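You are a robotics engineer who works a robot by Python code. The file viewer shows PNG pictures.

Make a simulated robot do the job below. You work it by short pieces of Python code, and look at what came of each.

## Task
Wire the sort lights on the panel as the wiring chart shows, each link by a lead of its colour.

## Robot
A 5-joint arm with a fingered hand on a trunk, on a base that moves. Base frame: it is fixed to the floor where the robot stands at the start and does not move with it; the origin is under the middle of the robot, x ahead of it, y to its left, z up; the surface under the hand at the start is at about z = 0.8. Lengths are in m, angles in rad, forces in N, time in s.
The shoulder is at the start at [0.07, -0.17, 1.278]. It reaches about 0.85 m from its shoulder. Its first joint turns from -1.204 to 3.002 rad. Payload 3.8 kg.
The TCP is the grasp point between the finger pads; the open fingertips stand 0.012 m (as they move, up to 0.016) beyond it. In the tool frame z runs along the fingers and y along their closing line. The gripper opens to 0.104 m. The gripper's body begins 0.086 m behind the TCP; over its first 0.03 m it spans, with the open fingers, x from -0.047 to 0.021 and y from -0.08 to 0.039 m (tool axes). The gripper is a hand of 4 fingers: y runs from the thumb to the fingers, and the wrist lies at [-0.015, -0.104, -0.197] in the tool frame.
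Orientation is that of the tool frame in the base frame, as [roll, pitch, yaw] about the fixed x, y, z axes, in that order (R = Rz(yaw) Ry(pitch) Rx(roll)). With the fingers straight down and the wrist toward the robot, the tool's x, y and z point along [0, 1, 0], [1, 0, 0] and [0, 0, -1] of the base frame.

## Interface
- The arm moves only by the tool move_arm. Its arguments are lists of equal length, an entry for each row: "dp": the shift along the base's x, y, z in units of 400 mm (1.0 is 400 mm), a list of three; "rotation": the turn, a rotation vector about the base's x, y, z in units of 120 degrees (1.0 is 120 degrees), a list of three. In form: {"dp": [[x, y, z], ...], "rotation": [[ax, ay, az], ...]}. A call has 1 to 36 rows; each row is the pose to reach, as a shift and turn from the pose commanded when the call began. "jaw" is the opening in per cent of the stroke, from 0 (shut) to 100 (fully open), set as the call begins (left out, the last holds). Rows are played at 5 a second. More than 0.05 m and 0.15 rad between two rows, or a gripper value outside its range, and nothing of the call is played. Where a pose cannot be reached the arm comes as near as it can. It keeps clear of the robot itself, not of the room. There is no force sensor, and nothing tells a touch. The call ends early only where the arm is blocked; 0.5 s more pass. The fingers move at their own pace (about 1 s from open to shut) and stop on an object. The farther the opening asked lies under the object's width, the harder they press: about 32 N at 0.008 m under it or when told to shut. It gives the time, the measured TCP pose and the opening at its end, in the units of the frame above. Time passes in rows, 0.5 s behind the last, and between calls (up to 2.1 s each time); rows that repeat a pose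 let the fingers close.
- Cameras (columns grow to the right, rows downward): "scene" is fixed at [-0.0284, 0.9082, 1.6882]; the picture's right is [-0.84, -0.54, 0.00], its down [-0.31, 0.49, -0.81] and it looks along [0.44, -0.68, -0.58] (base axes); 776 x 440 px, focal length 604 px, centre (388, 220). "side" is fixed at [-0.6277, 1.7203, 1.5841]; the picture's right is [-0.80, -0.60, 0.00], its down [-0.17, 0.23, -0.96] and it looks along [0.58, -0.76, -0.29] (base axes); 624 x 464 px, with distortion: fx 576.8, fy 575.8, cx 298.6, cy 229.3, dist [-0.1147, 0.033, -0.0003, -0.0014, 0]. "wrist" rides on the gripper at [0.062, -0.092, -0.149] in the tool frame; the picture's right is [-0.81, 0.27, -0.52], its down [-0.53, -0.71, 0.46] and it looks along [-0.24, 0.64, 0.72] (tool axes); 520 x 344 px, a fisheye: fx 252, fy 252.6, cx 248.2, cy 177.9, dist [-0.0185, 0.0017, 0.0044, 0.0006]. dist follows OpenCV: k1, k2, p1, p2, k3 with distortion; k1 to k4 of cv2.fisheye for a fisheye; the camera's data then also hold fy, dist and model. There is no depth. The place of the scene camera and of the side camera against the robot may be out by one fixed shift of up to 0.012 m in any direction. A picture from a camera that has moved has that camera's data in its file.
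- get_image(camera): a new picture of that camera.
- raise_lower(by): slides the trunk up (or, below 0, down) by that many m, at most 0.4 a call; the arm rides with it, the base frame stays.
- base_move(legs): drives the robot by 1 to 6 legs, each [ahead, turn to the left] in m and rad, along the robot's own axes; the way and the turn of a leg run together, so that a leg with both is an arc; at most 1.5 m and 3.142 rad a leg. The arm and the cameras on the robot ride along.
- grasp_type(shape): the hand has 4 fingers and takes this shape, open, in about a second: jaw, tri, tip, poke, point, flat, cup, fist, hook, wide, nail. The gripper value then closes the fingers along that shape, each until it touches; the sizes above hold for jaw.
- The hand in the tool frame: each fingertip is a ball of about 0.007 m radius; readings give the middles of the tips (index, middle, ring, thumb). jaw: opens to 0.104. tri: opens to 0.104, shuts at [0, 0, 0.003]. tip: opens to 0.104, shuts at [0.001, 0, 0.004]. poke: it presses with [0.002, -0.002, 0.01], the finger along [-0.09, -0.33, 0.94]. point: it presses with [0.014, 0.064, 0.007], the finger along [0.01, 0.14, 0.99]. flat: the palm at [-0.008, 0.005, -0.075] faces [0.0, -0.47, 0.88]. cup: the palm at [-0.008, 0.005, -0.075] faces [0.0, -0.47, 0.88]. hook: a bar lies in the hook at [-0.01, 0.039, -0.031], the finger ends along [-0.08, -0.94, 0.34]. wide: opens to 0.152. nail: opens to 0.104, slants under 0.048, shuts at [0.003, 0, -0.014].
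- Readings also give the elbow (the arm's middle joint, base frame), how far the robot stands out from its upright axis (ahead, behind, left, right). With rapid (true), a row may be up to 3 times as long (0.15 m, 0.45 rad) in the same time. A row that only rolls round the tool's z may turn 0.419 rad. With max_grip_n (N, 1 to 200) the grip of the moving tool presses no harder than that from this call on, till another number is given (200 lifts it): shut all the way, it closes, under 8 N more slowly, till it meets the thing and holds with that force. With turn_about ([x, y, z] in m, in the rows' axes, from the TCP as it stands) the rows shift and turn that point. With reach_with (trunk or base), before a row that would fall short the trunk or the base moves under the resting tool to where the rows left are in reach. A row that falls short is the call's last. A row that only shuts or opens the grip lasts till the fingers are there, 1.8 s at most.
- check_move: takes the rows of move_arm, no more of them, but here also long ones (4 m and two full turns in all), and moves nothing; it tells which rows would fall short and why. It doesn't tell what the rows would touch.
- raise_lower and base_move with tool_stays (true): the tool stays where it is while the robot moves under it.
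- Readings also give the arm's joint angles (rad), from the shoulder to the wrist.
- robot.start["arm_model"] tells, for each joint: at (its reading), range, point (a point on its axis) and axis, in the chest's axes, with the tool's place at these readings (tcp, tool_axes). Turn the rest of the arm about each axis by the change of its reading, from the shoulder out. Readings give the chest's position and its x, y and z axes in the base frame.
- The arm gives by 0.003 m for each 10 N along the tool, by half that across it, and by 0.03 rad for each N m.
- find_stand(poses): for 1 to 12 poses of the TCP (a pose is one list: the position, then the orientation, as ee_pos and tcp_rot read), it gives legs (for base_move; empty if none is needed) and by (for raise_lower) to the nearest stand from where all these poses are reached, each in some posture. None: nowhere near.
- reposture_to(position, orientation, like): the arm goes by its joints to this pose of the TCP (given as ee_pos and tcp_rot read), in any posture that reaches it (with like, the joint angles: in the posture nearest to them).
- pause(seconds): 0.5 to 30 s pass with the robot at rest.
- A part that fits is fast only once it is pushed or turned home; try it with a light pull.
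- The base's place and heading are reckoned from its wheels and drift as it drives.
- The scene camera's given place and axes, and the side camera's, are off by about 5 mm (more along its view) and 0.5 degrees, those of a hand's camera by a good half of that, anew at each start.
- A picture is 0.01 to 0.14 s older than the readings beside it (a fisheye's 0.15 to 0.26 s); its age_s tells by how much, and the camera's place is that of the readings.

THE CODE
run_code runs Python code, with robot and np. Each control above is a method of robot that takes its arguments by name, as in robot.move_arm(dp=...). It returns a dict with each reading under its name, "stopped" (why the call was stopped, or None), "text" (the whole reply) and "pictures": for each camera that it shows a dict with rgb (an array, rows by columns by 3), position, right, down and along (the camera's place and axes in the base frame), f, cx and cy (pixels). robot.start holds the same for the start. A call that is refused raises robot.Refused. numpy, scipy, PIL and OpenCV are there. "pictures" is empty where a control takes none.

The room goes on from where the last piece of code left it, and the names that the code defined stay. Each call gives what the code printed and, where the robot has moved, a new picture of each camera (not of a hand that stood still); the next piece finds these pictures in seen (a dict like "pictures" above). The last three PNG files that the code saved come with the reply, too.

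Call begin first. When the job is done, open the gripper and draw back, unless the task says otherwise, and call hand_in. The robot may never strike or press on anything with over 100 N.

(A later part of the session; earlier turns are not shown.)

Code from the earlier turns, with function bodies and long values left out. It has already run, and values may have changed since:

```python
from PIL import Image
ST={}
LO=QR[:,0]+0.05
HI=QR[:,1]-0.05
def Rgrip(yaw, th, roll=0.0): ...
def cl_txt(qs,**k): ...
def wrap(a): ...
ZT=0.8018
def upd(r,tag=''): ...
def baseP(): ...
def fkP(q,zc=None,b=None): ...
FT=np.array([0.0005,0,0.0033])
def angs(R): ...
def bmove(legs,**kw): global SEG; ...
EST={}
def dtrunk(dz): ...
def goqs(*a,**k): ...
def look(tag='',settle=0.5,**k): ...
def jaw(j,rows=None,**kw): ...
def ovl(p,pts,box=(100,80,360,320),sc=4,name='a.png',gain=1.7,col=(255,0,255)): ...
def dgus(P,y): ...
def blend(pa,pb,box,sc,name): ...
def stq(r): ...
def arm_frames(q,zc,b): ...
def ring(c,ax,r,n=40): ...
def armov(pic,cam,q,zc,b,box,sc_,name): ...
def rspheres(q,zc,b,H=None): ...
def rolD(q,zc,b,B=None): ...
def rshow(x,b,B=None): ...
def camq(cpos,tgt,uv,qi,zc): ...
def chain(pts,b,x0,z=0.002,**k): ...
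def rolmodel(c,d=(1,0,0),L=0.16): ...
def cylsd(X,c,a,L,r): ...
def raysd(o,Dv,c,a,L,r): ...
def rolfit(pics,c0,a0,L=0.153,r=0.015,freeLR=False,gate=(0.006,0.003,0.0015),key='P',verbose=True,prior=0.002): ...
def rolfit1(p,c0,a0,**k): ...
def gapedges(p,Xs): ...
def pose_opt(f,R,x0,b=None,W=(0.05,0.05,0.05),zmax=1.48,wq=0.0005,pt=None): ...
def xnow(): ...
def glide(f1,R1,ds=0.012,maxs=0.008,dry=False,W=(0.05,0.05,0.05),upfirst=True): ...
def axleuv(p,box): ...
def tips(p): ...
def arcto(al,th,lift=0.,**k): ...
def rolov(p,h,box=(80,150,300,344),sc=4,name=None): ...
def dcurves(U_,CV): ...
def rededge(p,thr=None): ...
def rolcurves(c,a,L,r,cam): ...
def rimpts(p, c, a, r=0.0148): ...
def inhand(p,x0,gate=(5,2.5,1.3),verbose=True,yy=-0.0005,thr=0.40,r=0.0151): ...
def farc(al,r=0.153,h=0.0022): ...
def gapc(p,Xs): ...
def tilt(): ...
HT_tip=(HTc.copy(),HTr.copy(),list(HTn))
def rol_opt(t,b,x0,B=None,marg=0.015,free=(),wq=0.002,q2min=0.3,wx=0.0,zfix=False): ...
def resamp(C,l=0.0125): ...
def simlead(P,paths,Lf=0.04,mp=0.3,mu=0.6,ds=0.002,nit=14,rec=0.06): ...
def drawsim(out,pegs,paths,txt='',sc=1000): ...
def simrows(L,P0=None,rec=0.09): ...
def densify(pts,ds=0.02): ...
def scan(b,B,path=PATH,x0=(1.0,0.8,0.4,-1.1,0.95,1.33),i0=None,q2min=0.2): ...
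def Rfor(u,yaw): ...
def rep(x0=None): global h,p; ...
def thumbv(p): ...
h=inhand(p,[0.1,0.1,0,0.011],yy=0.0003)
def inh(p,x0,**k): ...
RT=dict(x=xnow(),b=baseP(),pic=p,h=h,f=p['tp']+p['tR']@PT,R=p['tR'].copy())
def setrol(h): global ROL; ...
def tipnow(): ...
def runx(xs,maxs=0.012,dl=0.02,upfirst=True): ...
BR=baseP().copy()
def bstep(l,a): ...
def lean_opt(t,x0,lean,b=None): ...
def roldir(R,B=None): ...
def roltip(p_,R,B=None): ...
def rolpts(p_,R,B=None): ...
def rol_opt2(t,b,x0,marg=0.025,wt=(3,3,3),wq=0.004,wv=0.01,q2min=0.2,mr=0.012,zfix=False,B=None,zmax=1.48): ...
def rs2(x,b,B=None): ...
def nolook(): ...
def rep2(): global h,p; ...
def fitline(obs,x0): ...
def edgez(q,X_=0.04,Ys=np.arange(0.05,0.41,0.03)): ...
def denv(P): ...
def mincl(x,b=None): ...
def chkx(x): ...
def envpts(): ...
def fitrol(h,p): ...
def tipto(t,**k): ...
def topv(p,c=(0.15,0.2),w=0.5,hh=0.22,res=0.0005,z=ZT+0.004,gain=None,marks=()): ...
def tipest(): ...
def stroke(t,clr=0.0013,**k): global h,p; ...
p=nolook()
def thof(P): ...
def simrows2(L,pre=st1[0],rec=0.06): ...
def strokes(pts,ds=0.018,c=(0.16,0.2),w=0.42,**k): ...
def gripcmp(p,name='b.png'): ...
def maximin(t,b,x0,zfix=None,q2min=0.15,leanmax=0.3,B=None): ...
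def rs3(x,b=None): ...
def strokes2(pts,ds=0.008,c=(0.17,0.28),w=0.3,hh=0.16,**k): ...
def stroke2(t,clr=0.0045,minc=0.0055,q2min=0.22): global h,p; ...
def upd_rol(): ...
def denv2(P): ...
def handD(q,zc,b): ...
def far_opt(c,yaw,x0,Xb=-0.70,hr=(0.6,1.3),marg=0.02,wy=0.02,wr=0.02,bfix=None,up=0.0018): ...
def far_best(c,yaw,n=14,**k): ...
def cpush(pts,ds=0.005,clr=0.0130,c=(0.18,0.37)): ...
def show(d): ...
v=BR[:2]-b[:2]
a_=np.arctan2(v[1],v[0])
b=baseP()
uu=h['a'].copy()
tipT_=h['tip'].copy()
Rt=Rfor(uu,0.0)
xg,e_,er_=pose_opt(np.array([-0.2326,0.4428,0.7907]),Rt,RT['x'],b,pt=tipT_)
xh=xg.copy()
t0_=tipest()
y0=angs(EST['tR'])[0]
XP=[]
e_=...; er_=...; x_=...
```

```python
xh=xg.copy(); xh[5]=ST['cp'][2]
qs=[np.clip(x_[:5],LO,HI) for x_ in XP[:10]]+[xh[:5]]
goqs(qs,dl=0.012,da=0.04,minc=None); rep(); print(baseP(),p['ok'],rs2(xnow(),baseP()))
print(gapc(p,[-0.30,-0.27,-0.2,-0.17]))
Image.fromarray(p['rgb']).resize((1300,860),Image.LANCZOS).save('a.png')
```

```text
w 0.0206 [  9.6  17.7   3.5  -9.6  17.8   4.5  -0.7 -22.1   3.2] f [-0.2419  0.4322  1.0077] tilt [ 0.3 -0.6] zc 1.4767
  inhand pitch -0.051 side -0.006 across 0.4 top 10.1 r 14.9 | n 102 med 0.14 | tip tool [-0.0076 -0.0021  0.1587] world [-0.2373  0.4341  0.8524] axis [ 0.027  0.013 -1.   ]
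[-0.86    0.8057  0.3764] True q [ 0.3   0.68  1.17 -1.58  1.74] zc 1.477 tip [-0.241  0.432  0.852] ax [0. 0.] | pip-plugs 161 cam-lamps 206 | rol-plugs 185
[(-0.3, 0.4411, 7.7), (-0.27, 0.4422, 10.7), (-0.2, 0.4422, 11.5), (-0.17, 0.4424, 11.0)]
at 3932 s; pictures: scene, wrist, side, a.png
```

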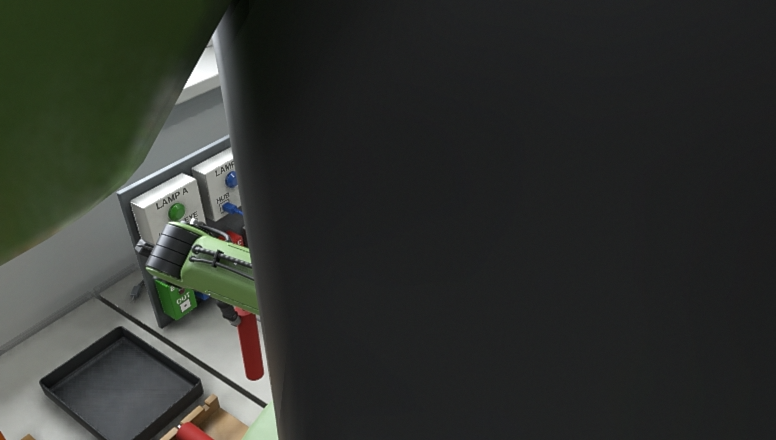

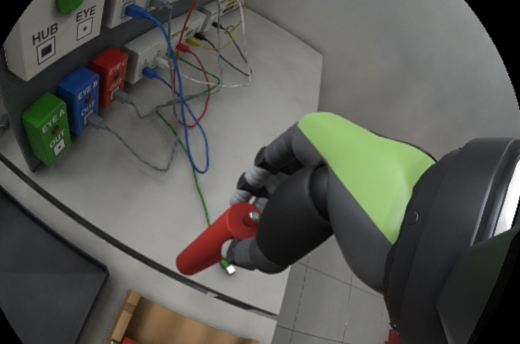

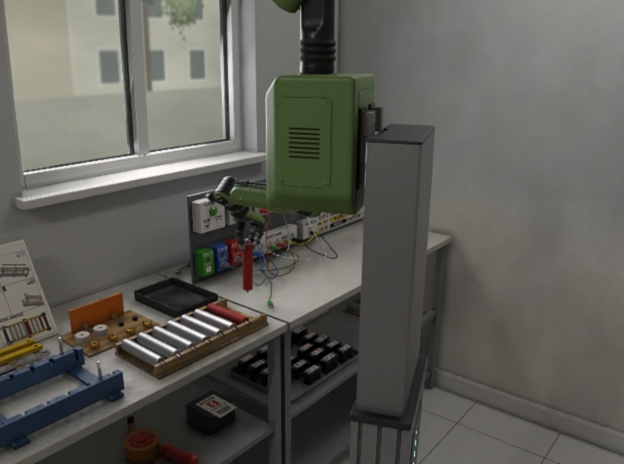

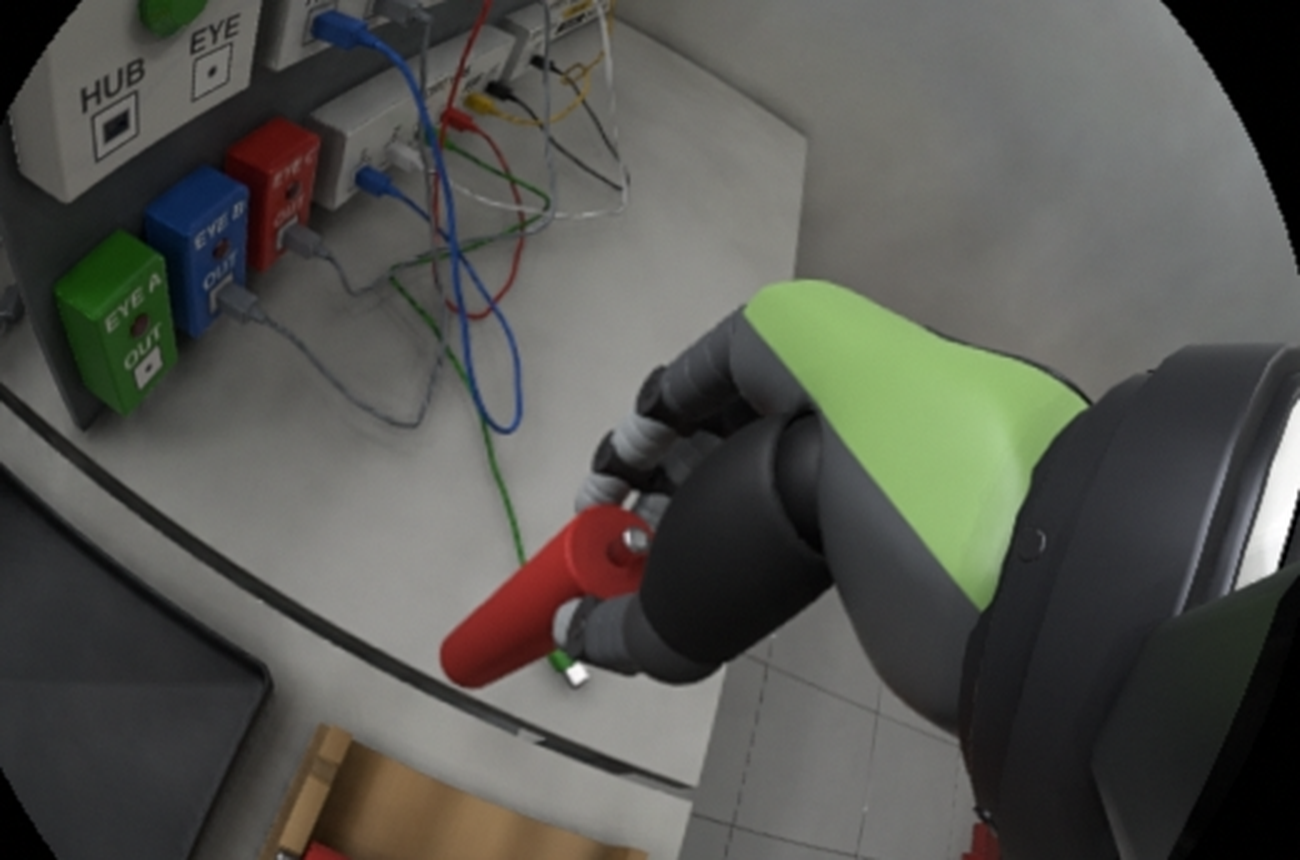

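```python
def rolto(t,yaw=0.,**k):
    Rt=Rfor(h['a'],yaw); glide(np.array(t)-Rt@(h['tip']-FT),Rt,**k); rep()
rolto((-0.2326,0.4426,0.835),maxs=0.02)
rolto((-0.2326,0.4426,0.815),maxs=0.02)
rolto((-0.2326,0.4426,0.8065),maxs=0.02); print(gapc(p,[-0.30,-0.27,-0.2,-0.17]),baseP())
ovl(p,[h['tw']],box=(120,210,260,320),sc=8,name='a.png');
```

```text
w 0.0209 [  9.6  17.7   3.5  -8.   16.9   4.4  -0.7 -22.1   3.2] f [-0.2339  0.4421  0.9884] tilt [ 0.1 -0.4] zc 1.4070
  inhand pitch -0.053 side -0.009 across 0.4 top 10.3 r 14.8 | n 101 med 0.15 | tip tool [-0.0078 -0.0025  0.1585] world [-0.2339  0.4426  0.8331] axis [-0.003  0.003 -1.   ]
w 0.0210 [  9.6  17.7   3.5  -8.   16.9   4.4   0.4 -21.9   3.6] f [-0.2335  0.4422  0.9702] tilt [ 0.4 -0.6] zc 1.3809
  inhand pitch -0.059 side -0.004 across 0.6 top 10.2 r 14.9 | n 98 med 0.15 | tip tool [-0.0086 -0.0019  0.1586] world [-0.2341  0.4419  0.8148] axis [-0.007 -0.002 -1.   ]
w 0.0222 [  9.6  17.7   3.5  -9.1  16.8   3.9  -1.  -22.7   3.3] f [-0.2336  0.4415  0.9618] tilt [ 0.3 -0.6] zc 1.3773
  inhand pitch -0.062 side -0.014 across -0.3 top 10.2 r 14.9 | n 100 med 0.13 | tip tool [-0.0099 -0.0034  0.1585] world [-0.2346  0.4425  0.8065] axis [-0.005  0.007 -1.   ]
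[(-0.3, 0.4419, 10.0), (-0.27, 0.4421, 10.5), (-0.2, 0.4427, 11.1), (-0.17, 0.4425, 11.0)] [-0.8612  0.8053  0.3767]
at 3946 s; pictures: scene, wrist, side, a.png
```

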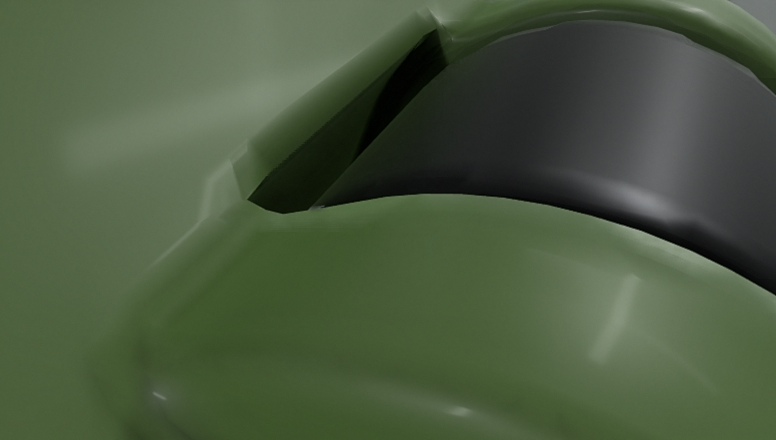

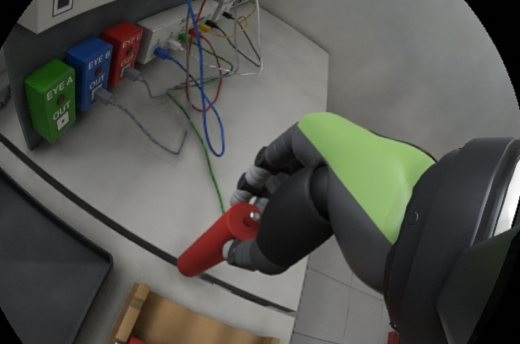

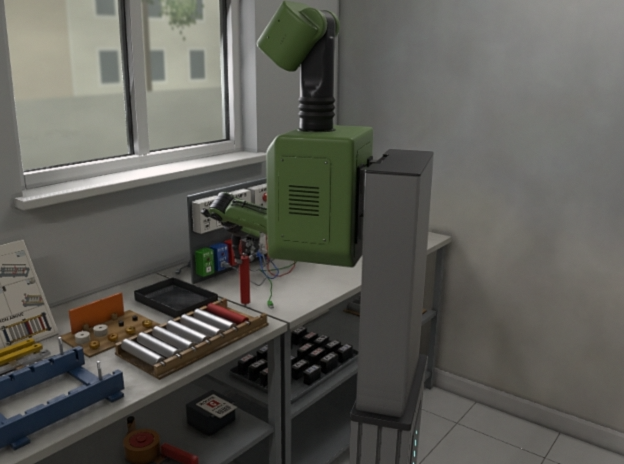

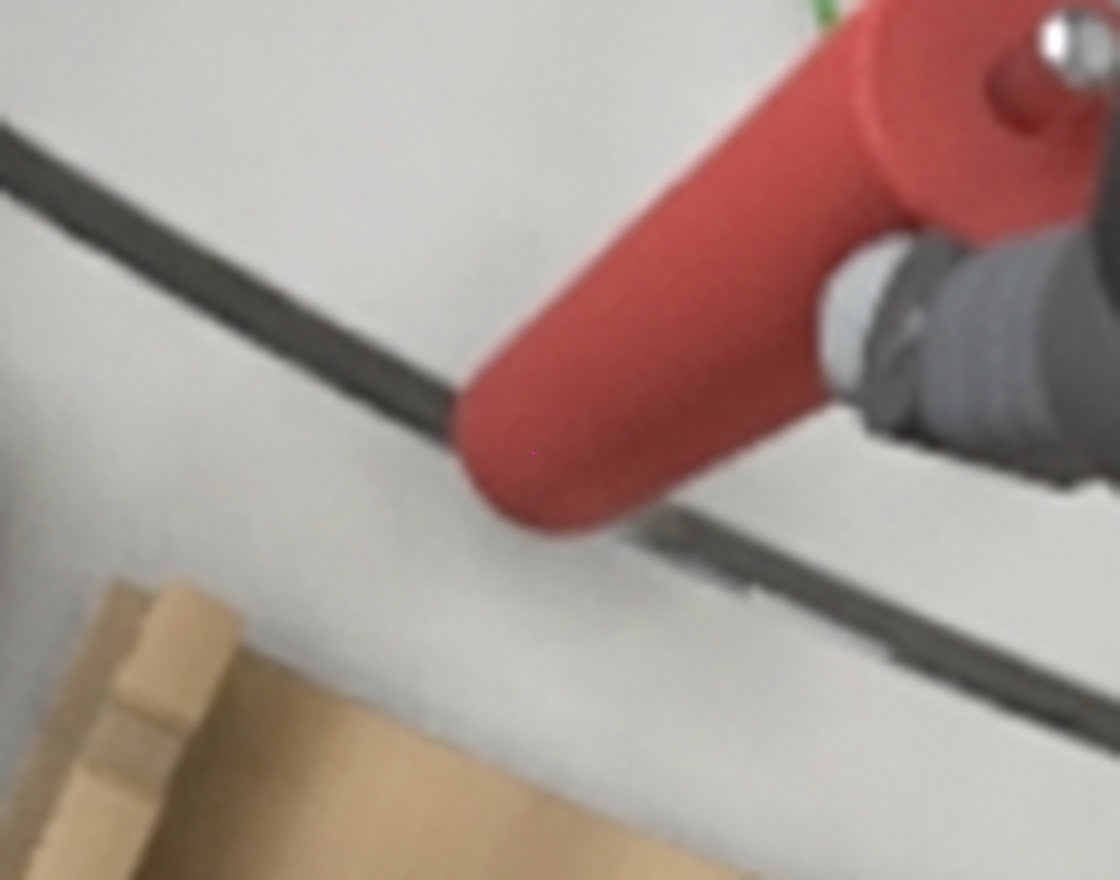

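```python
def tiltm(n=2):
    T=[tilt()[:2]]
    for i in range(n-1): upd(robot.pause(seconds=0.5),'pause'); T.append(tilt()[:2])
    return np.mean(T,0)*1000
T0=tiltm(); print(T0); zt_=h['tw'][2]
for dz in (0.002,0.0015,0.001,0.001,0.001,0.0015,0.002,0.002,0.0015,0.001,0.001,0.001,0.001):
    dtrunk(-dz); zt_-=dz; T=tiltm(); print('z %.4f'%zt_,T.round(2),'zc %.4f'%ST['cp'][2],ST['r']['grip_width'])
    if np.linalg.norm(T-T0)>0.33: print('touch'); break
rep(); ovl(p,[h['tw']],box=(120,210,260,320),sc=8,name='a.png');
```

```text
[ 0.2256 -0.5582]
z 0.8045 [ 0.32 -0.6 ] zc 1.3755 0.0222
z 0.8030 [ 0.18 -0.54] zc 1.3755 0.0222
z 0.8020 [ 0.18 -0.54] zc 1.3755 0.0222
z 0.8010 [ 0.36 -0.62] zc 1.3705 0.0222
z 0.8000 [ 0.18 -0.54] zc 1.3705 0.0222
z 0.7985 [ 0.18 -0.54] zc 1.3705 0.0222
z 0.7965 [ 0.27 -0.58] zc 1.3683 0.0226
z 0.7945 [ 0.23 -0.56] zc 1.3648 0.0227
z 0.7930 [ 0.18 -0.54] zc 1.3648 0.0227
z 0.7920 [ 0.27 -0.58] zc 1.3619 0.0227
z 0.7910 [ 0.14 -0.4 ] zc 1.3619 0.0229
z 0.7900 [-0.04 -0.31] zc 1.3619 0.0229
touch
w 0.0229 [  8.7  15.5   3.9  -8.   16.9   4.7   0.  -22.3   2.8] f [-0.2339  0.4422  0.9465] tilt [ 0.  -0.2] zc 1.3619
  inhand pitch -0.078 side 0.001 across -0.0 top 10.0 r 15.0 | n 95 med 0.17 | tip tool [-0.0122 -0.0011  0.1585] world [-0.2372  0.4411  0.7911] axis [-0.022 -0.007 -1.   ]
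at 3961 s; pictures: scene, wrist, side, a.png
```

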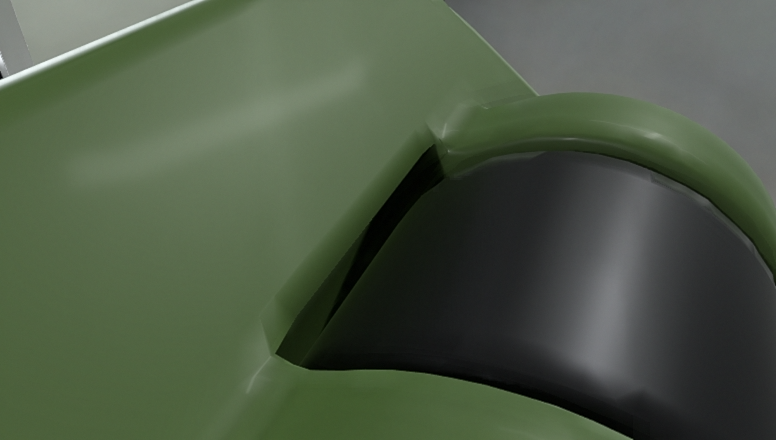

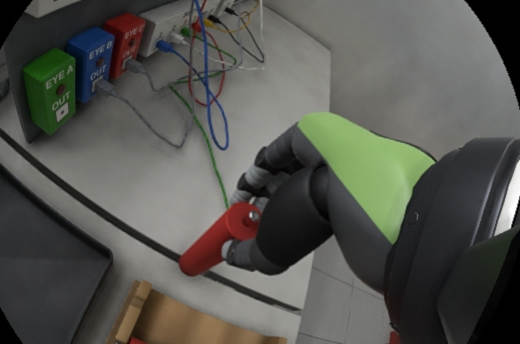

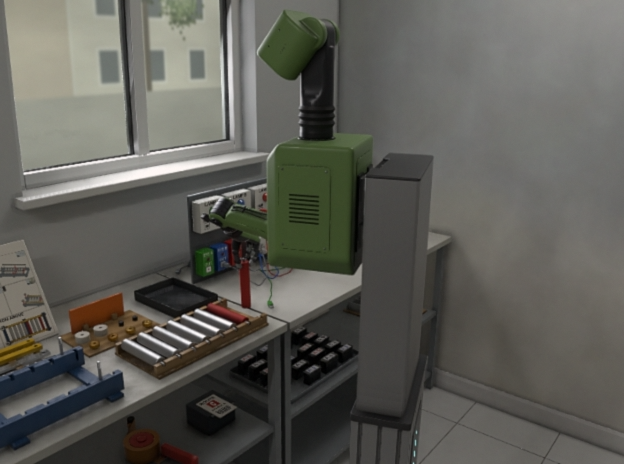

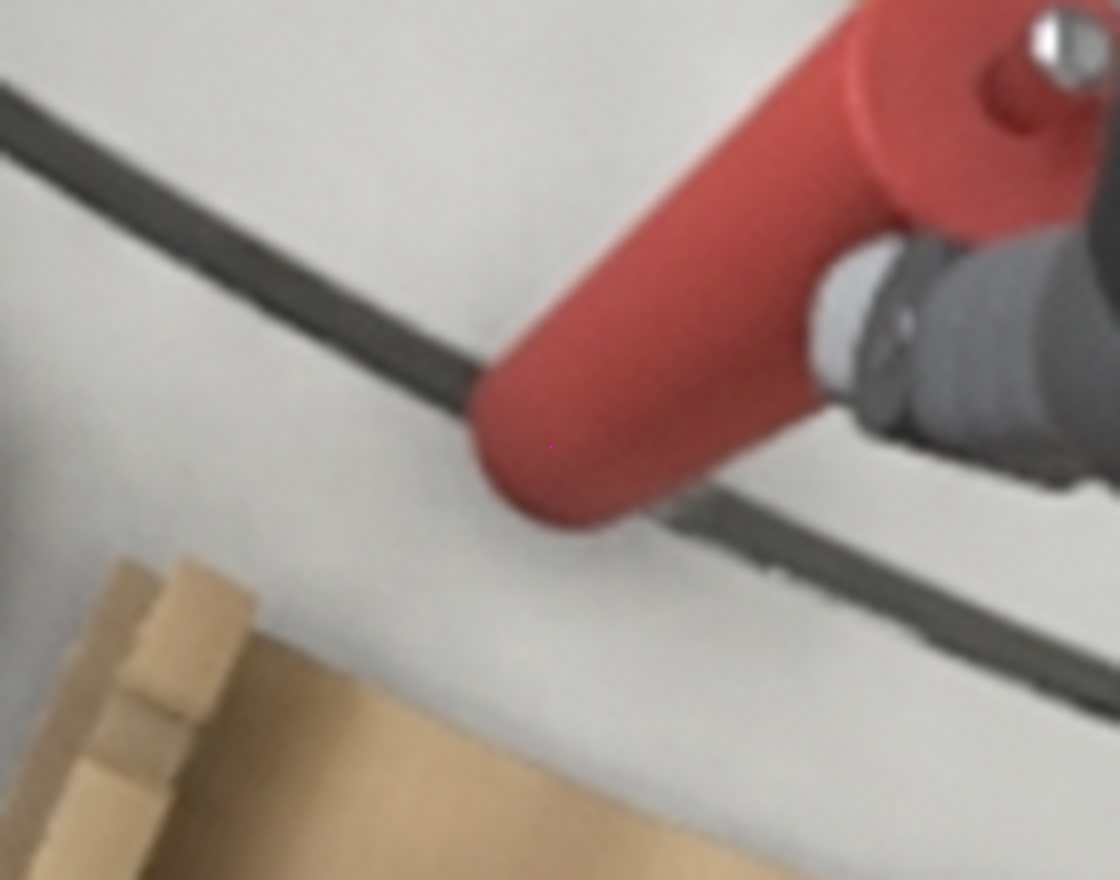

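```python
f0=EST['tp']+EST['tR']@FT
glide(f0+[-0.0028,-0.0003,0.0002],EST['tR']); rep()
jaw(0,rows=3,max_grip_n=5); rep()
jaw(27,rows=3); jaw(35,rows=3); rep()
ovl(p,[h['tw']],box=(120,170,300,320),sc=6,name='a.png');
```

```text
w 0.0228 [  8.7  15.5   3.9  -8.   16.9   4.7   0.  -22.3   2.8] f [-0.2364  0.4417  0.9465] tilt [-0.  -0.3] zc 1.3674
  inhand pitch -0.071 side -0.004 across -0.2 top 10.1 r 15.0 | n 100 med 0.18 | tip tool [-0.0112 -0.0018  0.1585] world [-0.2386  0.4413  0.791 ] axis [-0.013 -0.003 -1.   ]
w 0.0228 [  9.6  17.6   3.7  -8.   16.9   4.7   0.3 -22.9   2.5] f [-0.2366  0.4418  0.9466] tilt [-0.1 -0.2] zc 1.3674
  inhand pitch -0.070 side -0.004 across -0.1 top 9.6 r 15.1 | n 100 med 0.14 | tip tool [-0.011  -0.0019  0.159 ] world [-0.2387  0.4413  0.7907] axis [-0.013 -0.003 -1.   ]
w 0.0348 [  9.2  24.9   4.2  -8.8  24.7   4.4   0.  -26.8   3.6] f [-0.2364  0.4417  0.9464] tilt [ 0.  -0.2] zc 1.3674
  inhand pitch -0.058 side -0.009 across -1.8 top 11.3 r 14.9 | n 98 med 0.14 | tip tool [-0.0107 -0.0025  0.1573] world [-0.2382  0.442   0.7922] axis [-0.001  0.002 -1.   ]
at 3968 s; pictures: scene, wrist, side, a.png
```

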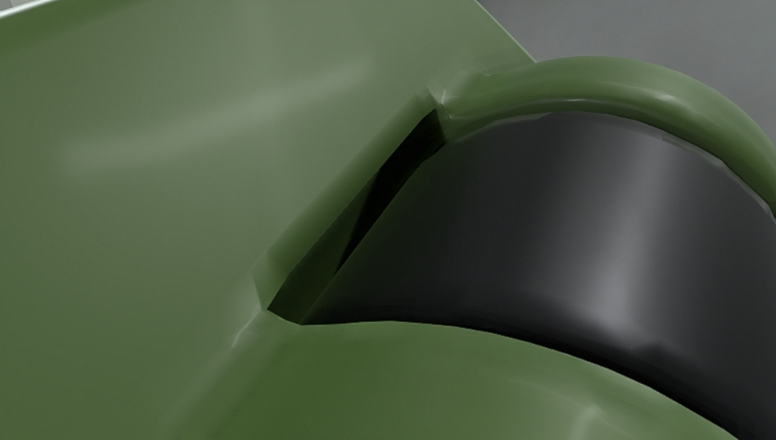

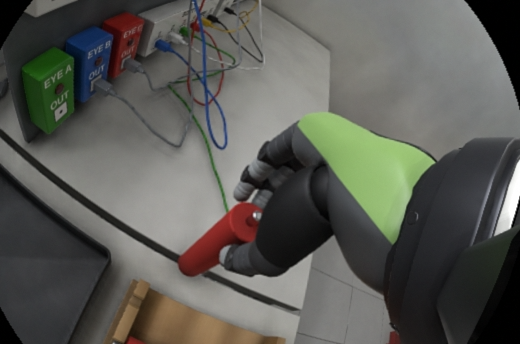

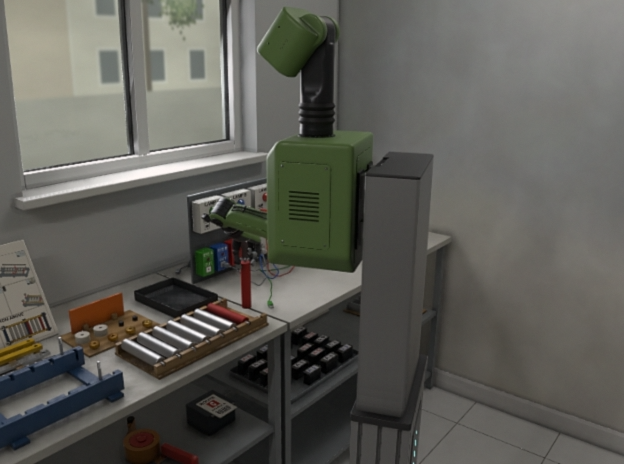

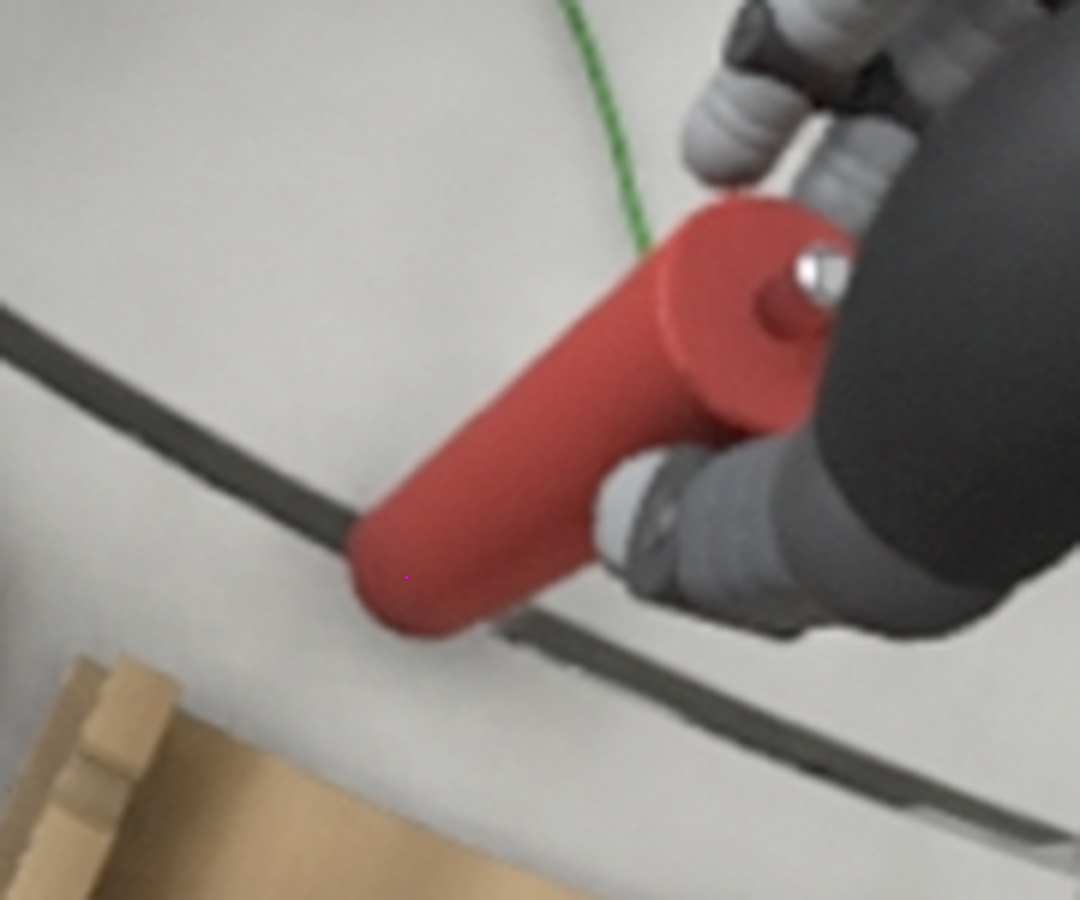

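```python
jaw(44,rows=2); dtrunk(0.07)
upd(robot.grasp_type(shape='tip'),'shape'); jaw(44,rows=4)
HTc,HTr,HTn=HT_tip
p=look(); rf=rolfit([p],[-0.2382,0.4422,ZT+0.077],[0,0,1.],L=0.154,r=0.015,prior=0.003)
print(np.array(ST['r']['fingertips']),ST['r']['grip_width'])
Xc=-0.2382
def farc2(al,s=0.141,hh=-0.001,Y=0.4413): return np.array([Xc-0.0141,Y,ZT])+s*np.array([-np.cos(al),0,np.sin(al)])+(0.0141+hh)*np.array([np.sin(al),0,np.cos(al)])
x_=xnow(); b=baseP()
for al,th in [(1.5708,0),(1.42,0.15),(1.27,0.3),(1.12,0.42),(0.9,0.42),(0.6,0.42),(0.3,0.38),(0.,0.33)]:
    x_,e_,er_=pose_opt(farc2(al),Rgrip(0,th),x_,b); print(al,farc2(al).round(3),x_.round(3),(e_*1e3).round(1),er_.round(3),cl_txt([x_[:5]],zc=x_[5],skip=('tip','ring','thumb'))[0])
ovl(p,rolmodel(rf['c'],rf['a'],L=0.154),box=(100,170,300,344),sc=5,name='a.png');
```

```text
loc n=11 med=0.10 max=0.36 dcam [-0.2  1.  -0.3] seg [-0.8482 -0.0373 -0.0874]
roller c [-0.2382  0.4417  0.8802] a [0.004 0.005 1.   ] L 0.1540 r 0.0150 n [87] med 0.11 mm
[[-0.0002  0.0308  0.003 ]
 [-0.0099 -0.0041 -0.047 ]
 [-0.0248 -0.0064 -0.0558]
 [ 0.0003 -0.031   0.0026]] 0.0458
1.5708 [-0.239  0.441  0.943] [ 0.385  0.705  1.257 -1.787  1.625  1.356] [-0. -0.  0.] [ 0. -0.  0.] (0.161, 'palm')
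1.42 [-0.261  0.441  0.943] [ 0.177  0.672  1.302 -1.552  1.85   1.429] [ 0.  0. -0.] [-0.  0. -0.] (0.158, 'palm')
1.27 [-0.282  0.441  0.94 ] [-0.01   0.703  1.465 -1.459  2.055  1.435] [ 0. -0. -0.] [ 0.  0. -0.] (0.15, 'palm')
1.12 [-0.302  0.441  0.934] [-0.175  0.767  1.642 -1.433  2.244  1.413] [ 0. -0.  0.] [0. 0. 0.] (0.137, 'palm')
0.9 [-0.33   0.441  0.92 ] [-0.273  0.785  1.713 -1.435  2.315  1.406] [ 0. -0.  0.] [ 0.  0. -0.] (0.123, 'palm')
0.6 [-0.361  0.441  0.892] [-0.385  0.811  1.799 -1.443  2.399  1.38 ] [ 0. -0.  0.] [ 0.  0. -0.] (0.095, 'palm')
0.3 [-0.383  0.441  0.856] [-0.427  0.797  1.812 -1.448  2.398  1.357] [ 0. -0.  0.] [ 0.  0. -0.] (0.062, 'palm')
0.0 [-0.393  0.441  0.815] [-0.415  0.764  1.777 -1.449  2.349  1.331] [-0.  0.  0.] [-0. -0.  0.] (0.024, 'palm')
at 3974 s; pictures: scene, wrist, side, a.png
```

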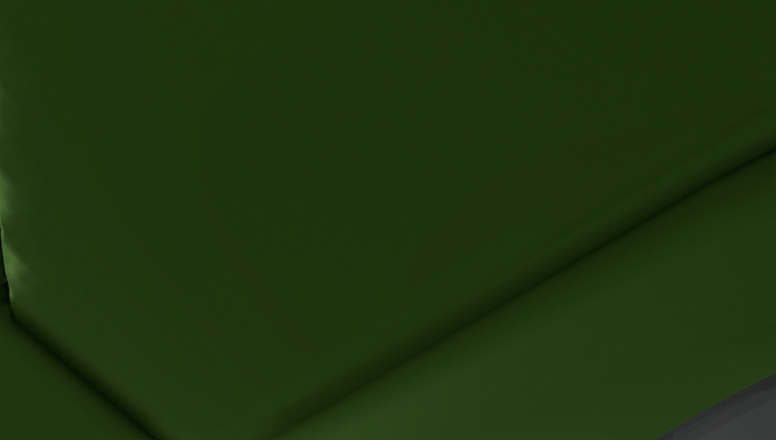

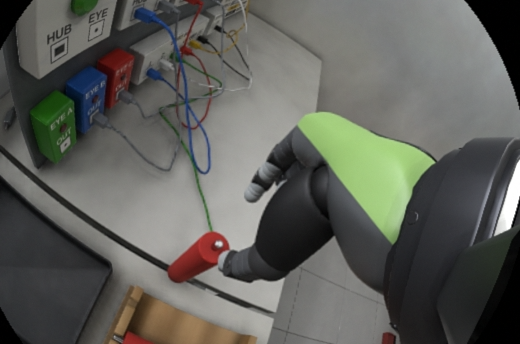

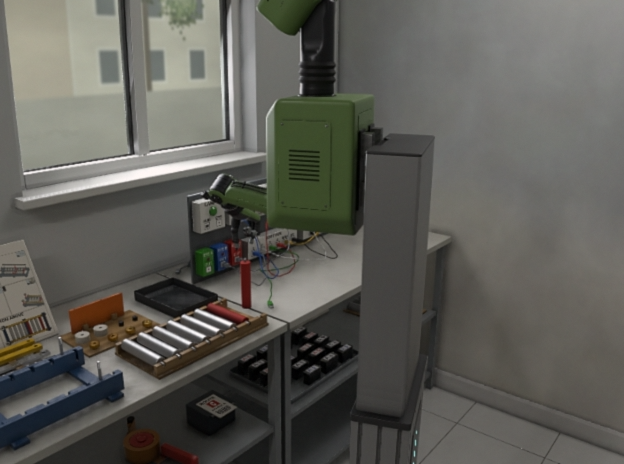

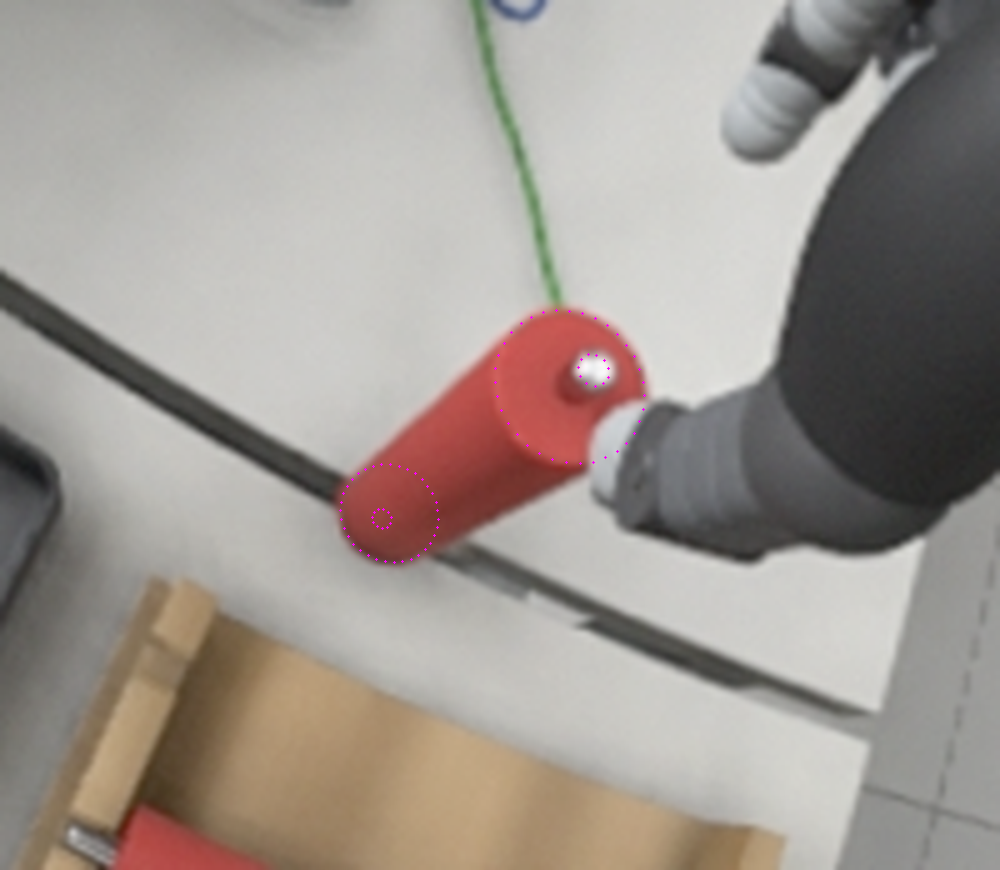

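```python
fp=farc2(np.pi/2,s=0.1415,Y=0.4411); print(fp)
glide(fp+[0,0,0.045],Rgrip(0,0.14),ds=0.03,maxs=0.02); p=look(verbose=False); print(tips(p))
glide(fp+[0,0,0.025],Rgrip(0,0.14),maxs=0.02); p=look(verbose=False); print(tips(p))
glide(fp,Rgrip(0,0.14),ds=0.03,maxs=0.03); p=look(verbose=False); print(tips(p))
h=inh(p,[0.14,0,0.001,0.013]); e_=p['tp']+p['tR']@FT-fp; print(e_)
if np.linalg.norm(e_)>0.001: glide(fp,Rgrip(0,0.14)); p=look(verbose=False); print(tips(p))
jaw(0,rows=8,max_grip_n=10); rep(); print(tips(p))
ovl(p,[h['tw']],box=(120,170,300,320),sc=6,name='a.png');
```

```text
[-0.2392  0.4411  0.9433]
w 0.0458 idx [-0.0002  0.0308  0.003 ] th [ 0.0003 -0.031   0.0026] f [-0.2402  0.4417  0.9877]
w 0.0458 idx [-0.0002  0.0308  0.003 ] th [ 0.0003 -0.031   0.0026] f [-0.2393  0.4404  0.9679]
w 0.0458 idx [-0.0002  0.0308  0.003 ] th [ 0.0003 -0.031   0.0026] f [-0.2397  0.4414  0.9432]
  inhand pitch -0.140 side -0.001 across 2.6 top 16.1 r 14.6 | n 99 med 0.14 | tip tool [-0.0183 -0.0014  0.1518] world [-0.2379  0.4426  0.7935] axis [-0.002  0.    -1.   ]
[-0.0005  0.0003 -0.0001]
w 0.0260 [  0.6  20.2   4.6  -8.8  -3.5 -58.3  -0.3 -22.2   3.2] f [-0.2405  0.4423  0.943 ] tilt [-0.  -0.3] zc 1.3986
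  inhand pitch -0.138 side 0.002 across 2.0 top 13.9 r 14.9 | n 95 med 0.11 | tip tool [-0.0189 -0.0009  0.154 ] world [-0.2383  0.4417  0.7914] axis [ 0.002 -0.004 -1.   ]
w 0.0260 idx [0.0006 0.0202 0.0046] th [-0.0003 -0.0222  0.0032] f [-0.24    0.4411  0.9433]
at 3986 s; pictures: scene, wrist, side, a.png
```

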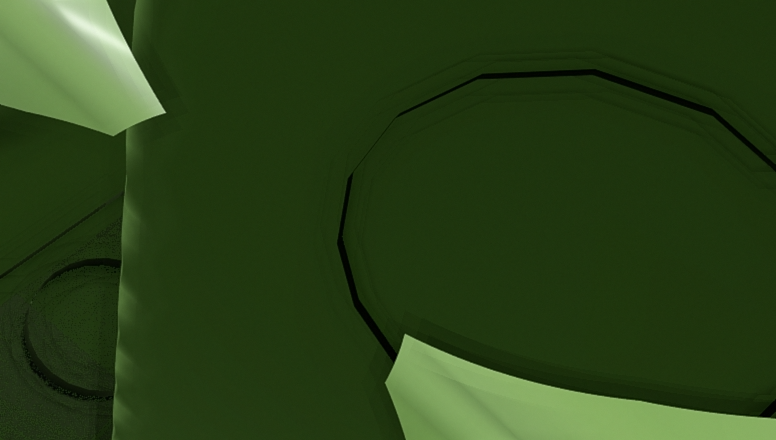

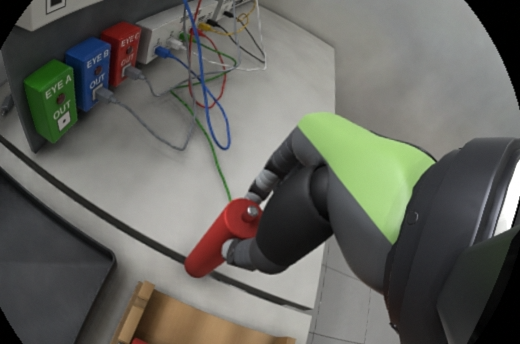

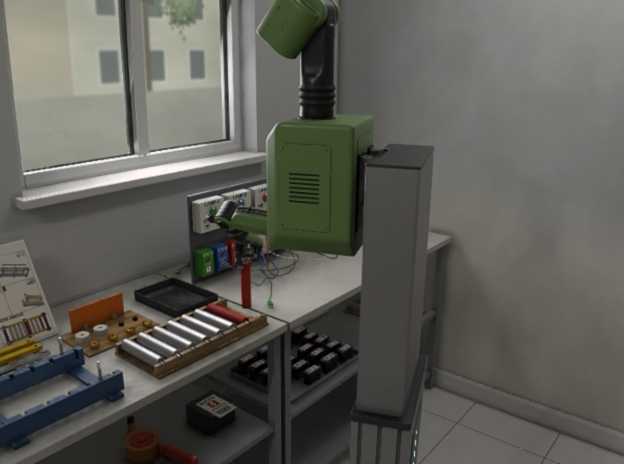

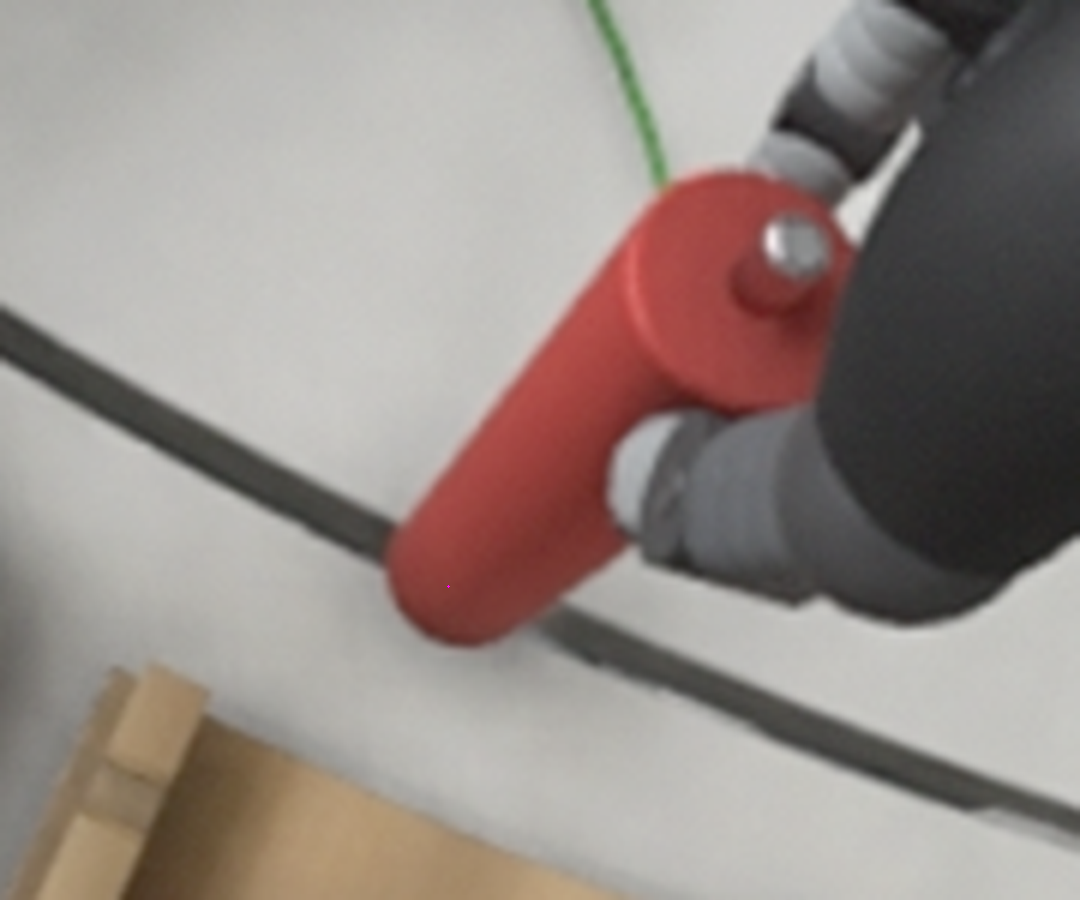

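```python
def arc2(al,th,lift=0.):
    global p,h
    glide(farc2(al,s=0.1415,hh=-0.0018,Y=0.4412)+[0,0,lift],Rgrip(0,th),ds=0.01,maxs=0.005)
    p=look(verbose=False); x0=h['x'].copy(); x0[0]=np.pi/2-al-th; print('al %.2f'%al,tips(p),'tilt',(tilt()[:2]*1000).round(1),'zc %.3f'%ST['cp'][2])
    h=inh(p,x0,gate=(9,5,2.5,1.3))
    if ST['r']['grip_width']<0.0235 or h['x'][3]<0.006: raise Exception('slipping')
    return ovl(p,[h['tw']],box=(60,120,300,344),sc=2,name=None,gain=1.5)
ims=[arc2(al,th,0.0005) for al,th in [(1.45,0.26),(1.33,0.38),(1.2,0.45),(1.05,0.45)]]
Image.fromarray(np.hstack(ims)).save('a.png')
```

```text
al 1.45 w 0.0275 idx [0.0006 0.0202 0.0046] th [-0.0008 -0.0222  0.0027] f [-0.2568  0.4418  0.9455] tilt [-0.  -0.5] zc 1.424
  inhand pitch -0.219 side -0.007 across 2.2 top 13.4 r 14.4 | n 86 med 0.11 | tip tool [-0.0309 -0.0023  0.1524] world [-0.2491  0.4437  0.7933] axis [ 0.04   0.005 -0.999]
al 1.33 w 0.0271 idx [0.0006 0.0202 0.0046] th [ 0.0001 -0.0206  0.0029] f [-0.2744  0.4417  0.9443] tilt [-0.2  0.1] zc 1.421
  inhand pitch -0.277 side -0.003 across 2.6 top 15.1 r 14.4 | n 90 med 0.14 | tip tool [-0.0386 -0.0017  0.1489] world [-0.2567  0.4435  0.7945] axis [ 0.104  0.004 -0.995]
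al 1.20 w 0.0278 idx [0.0006 0.0202 0.0046] th [ 0.0002 -0.0209  0.0017] f [-0.2929  0.442   0.9418] tilt [-1.3  1.1] zc 1.409
  inhand pitch -0.213 side -0.004 across 2.3 top 15.6 r 14.6 | n 95 med 0.11 | tip tool [-0.0294 -0.0018  0.1505] world [-0.2557  0.4438  0.7963] axis [ 0.235  0.004 -0.972]
al 1.05 w 0.0286 idx [0.0013 0.0192 0.004 ] th [-0.0005 -0.0213  0.002 ] f [-0.3123  0.4415  0.9309] tilt [-1.5  1.2] zc 1.403
  inhand pitch -0.068 side -0.002 across 4.3 top 20.5 r 15.0 | n 116 med 0.12 | tip tool [-0.0057 -0.0015  0.1485] world [-0.2544  0.443   0.7976] axis [ 0.375  0.002 -0.927]
at 4009 s; pictures: scene, wrist, side, a.png
```

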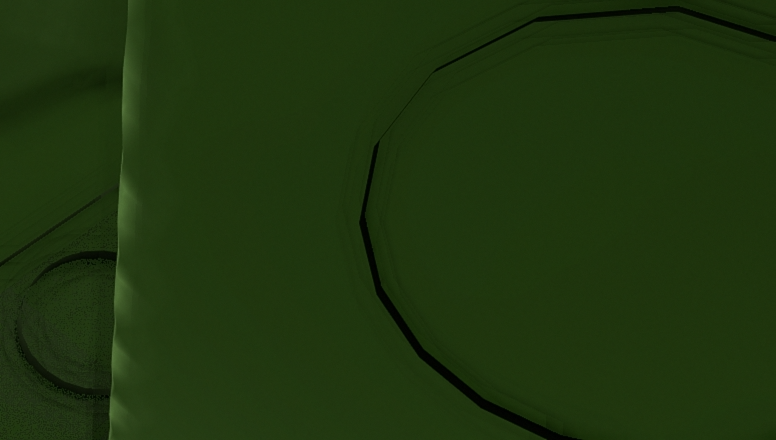

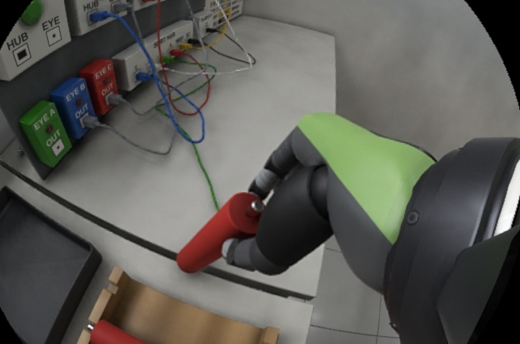

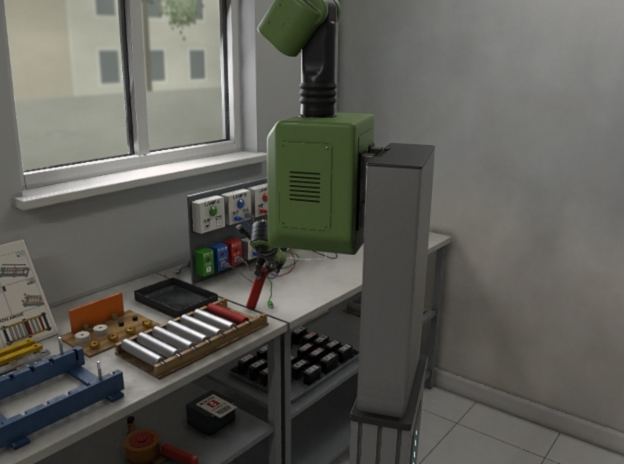

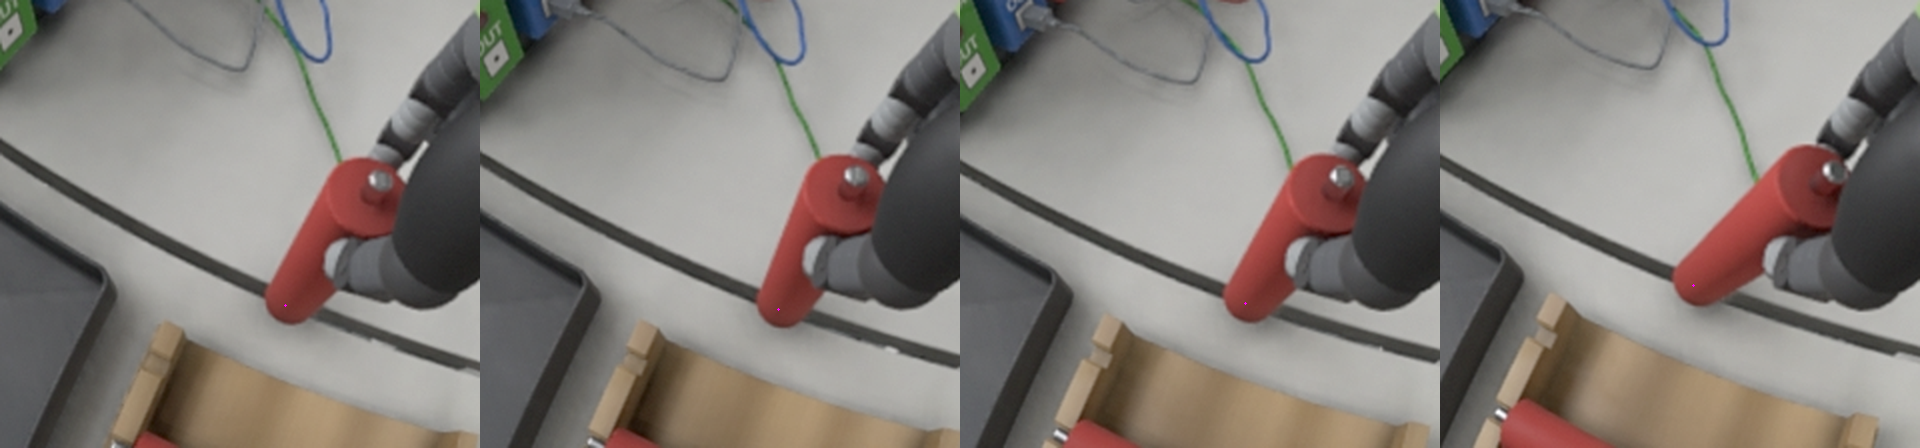

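```python
f0=EST['tp']+EST['tR']@FT
glide(f0+[-0.001,0,0.003],EST['tR']); p=look(verbose=False); print(tips(p),(tilt()[:2]*1000).round(1)); h=inh(p,h['x'])
def arc3(dal,th,lift=0.0005):
    global p,h
    a_=h['aw']; al=np.arctan2(-a_[2],a_[0]); bc=h['tw']-0.012*a_; piv=bc+0.0141*np.array([-np.sin(al),0,-np.cos(al)])
    f0=p['tp']+p['tR']@FT; v=f0-piv; c_,s_=np.cos(dal),np.sin(dal); f1=piv+np.array([c_*v[0]-s_*v[2],v[1],s_*v[0]+c_*v[2]]); f1[1]=0.4413; f1[2]+=lift
    print('al %.2f -> %.2f piv'%(al,al-dal),piv.round(4),'f1',f1.round(4))
    glide(f1,Rgrip(0,th),ds=0.01,maxs=0.004)
    p=look(verbose=False); x0=h['x'].copy(); x0[0]=np.pi/2-(al-dal)-th; print('  ',tips(p),'tilt',(tilt()[:2]*1000).round(1),'zc %.3f'%ST['cp'][2])
    h=inh(p,x0,gate=(9,5,2.5,1.3))
    im=ovl(p,[h['tw']],box=(20,100,300,344),sc=2,name=None,gain=1.5)
    if ST['r']['grip_width']<0.0235 or h['x'][3]<0.006 or abs(h['x'][2])>0.007: print('SLIP?')
    return im
ims=[arc3(0.15,0.45,0.001)]
Image.fromarray(np.hstack(ims)).save('a.png')
```

```text
w 0.0284 idx [0.0004 0.0192 0.0038] th [-0.0001 -0.0218  0.0029] f [-0.3131  0.4411  0.9314] [-0.6  0.3]
  inhand pitch -0.063 side -0.010 across 4.0 top 19.5 r 15.0 | n 114 med 0.15 | tip tool [-0.0052 -0.0027  0.1494] world [-0.2543  0.4432  0.7974] axis [ 0.38   0.006 -0.925]
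al 1.18 -> 1.03 piv [-0.2719  0.4431  0.8032] f1 [-0.3318  0.4413  0.9248]
   w 0.0262 idx [0.0002 0.0207 0.0045] th [ 0.0002 -0.0206  0.0034] f [-0.3316  0.4402  0.9243] tilt [-0.4 -0. ] zc 1.403
  inhand pitch 0.089 side -0.011 across 3.9 top 19.8 r 15.0 | n 123 med 0.11 | tip tool [ 0.0168 -0.0028  0.1483] world [-0.2535  0.4432  0.8011] axis [ 0.516  0.012 -0.857]
at 4013 s; pictures: scene, wrist, side, a.png
```

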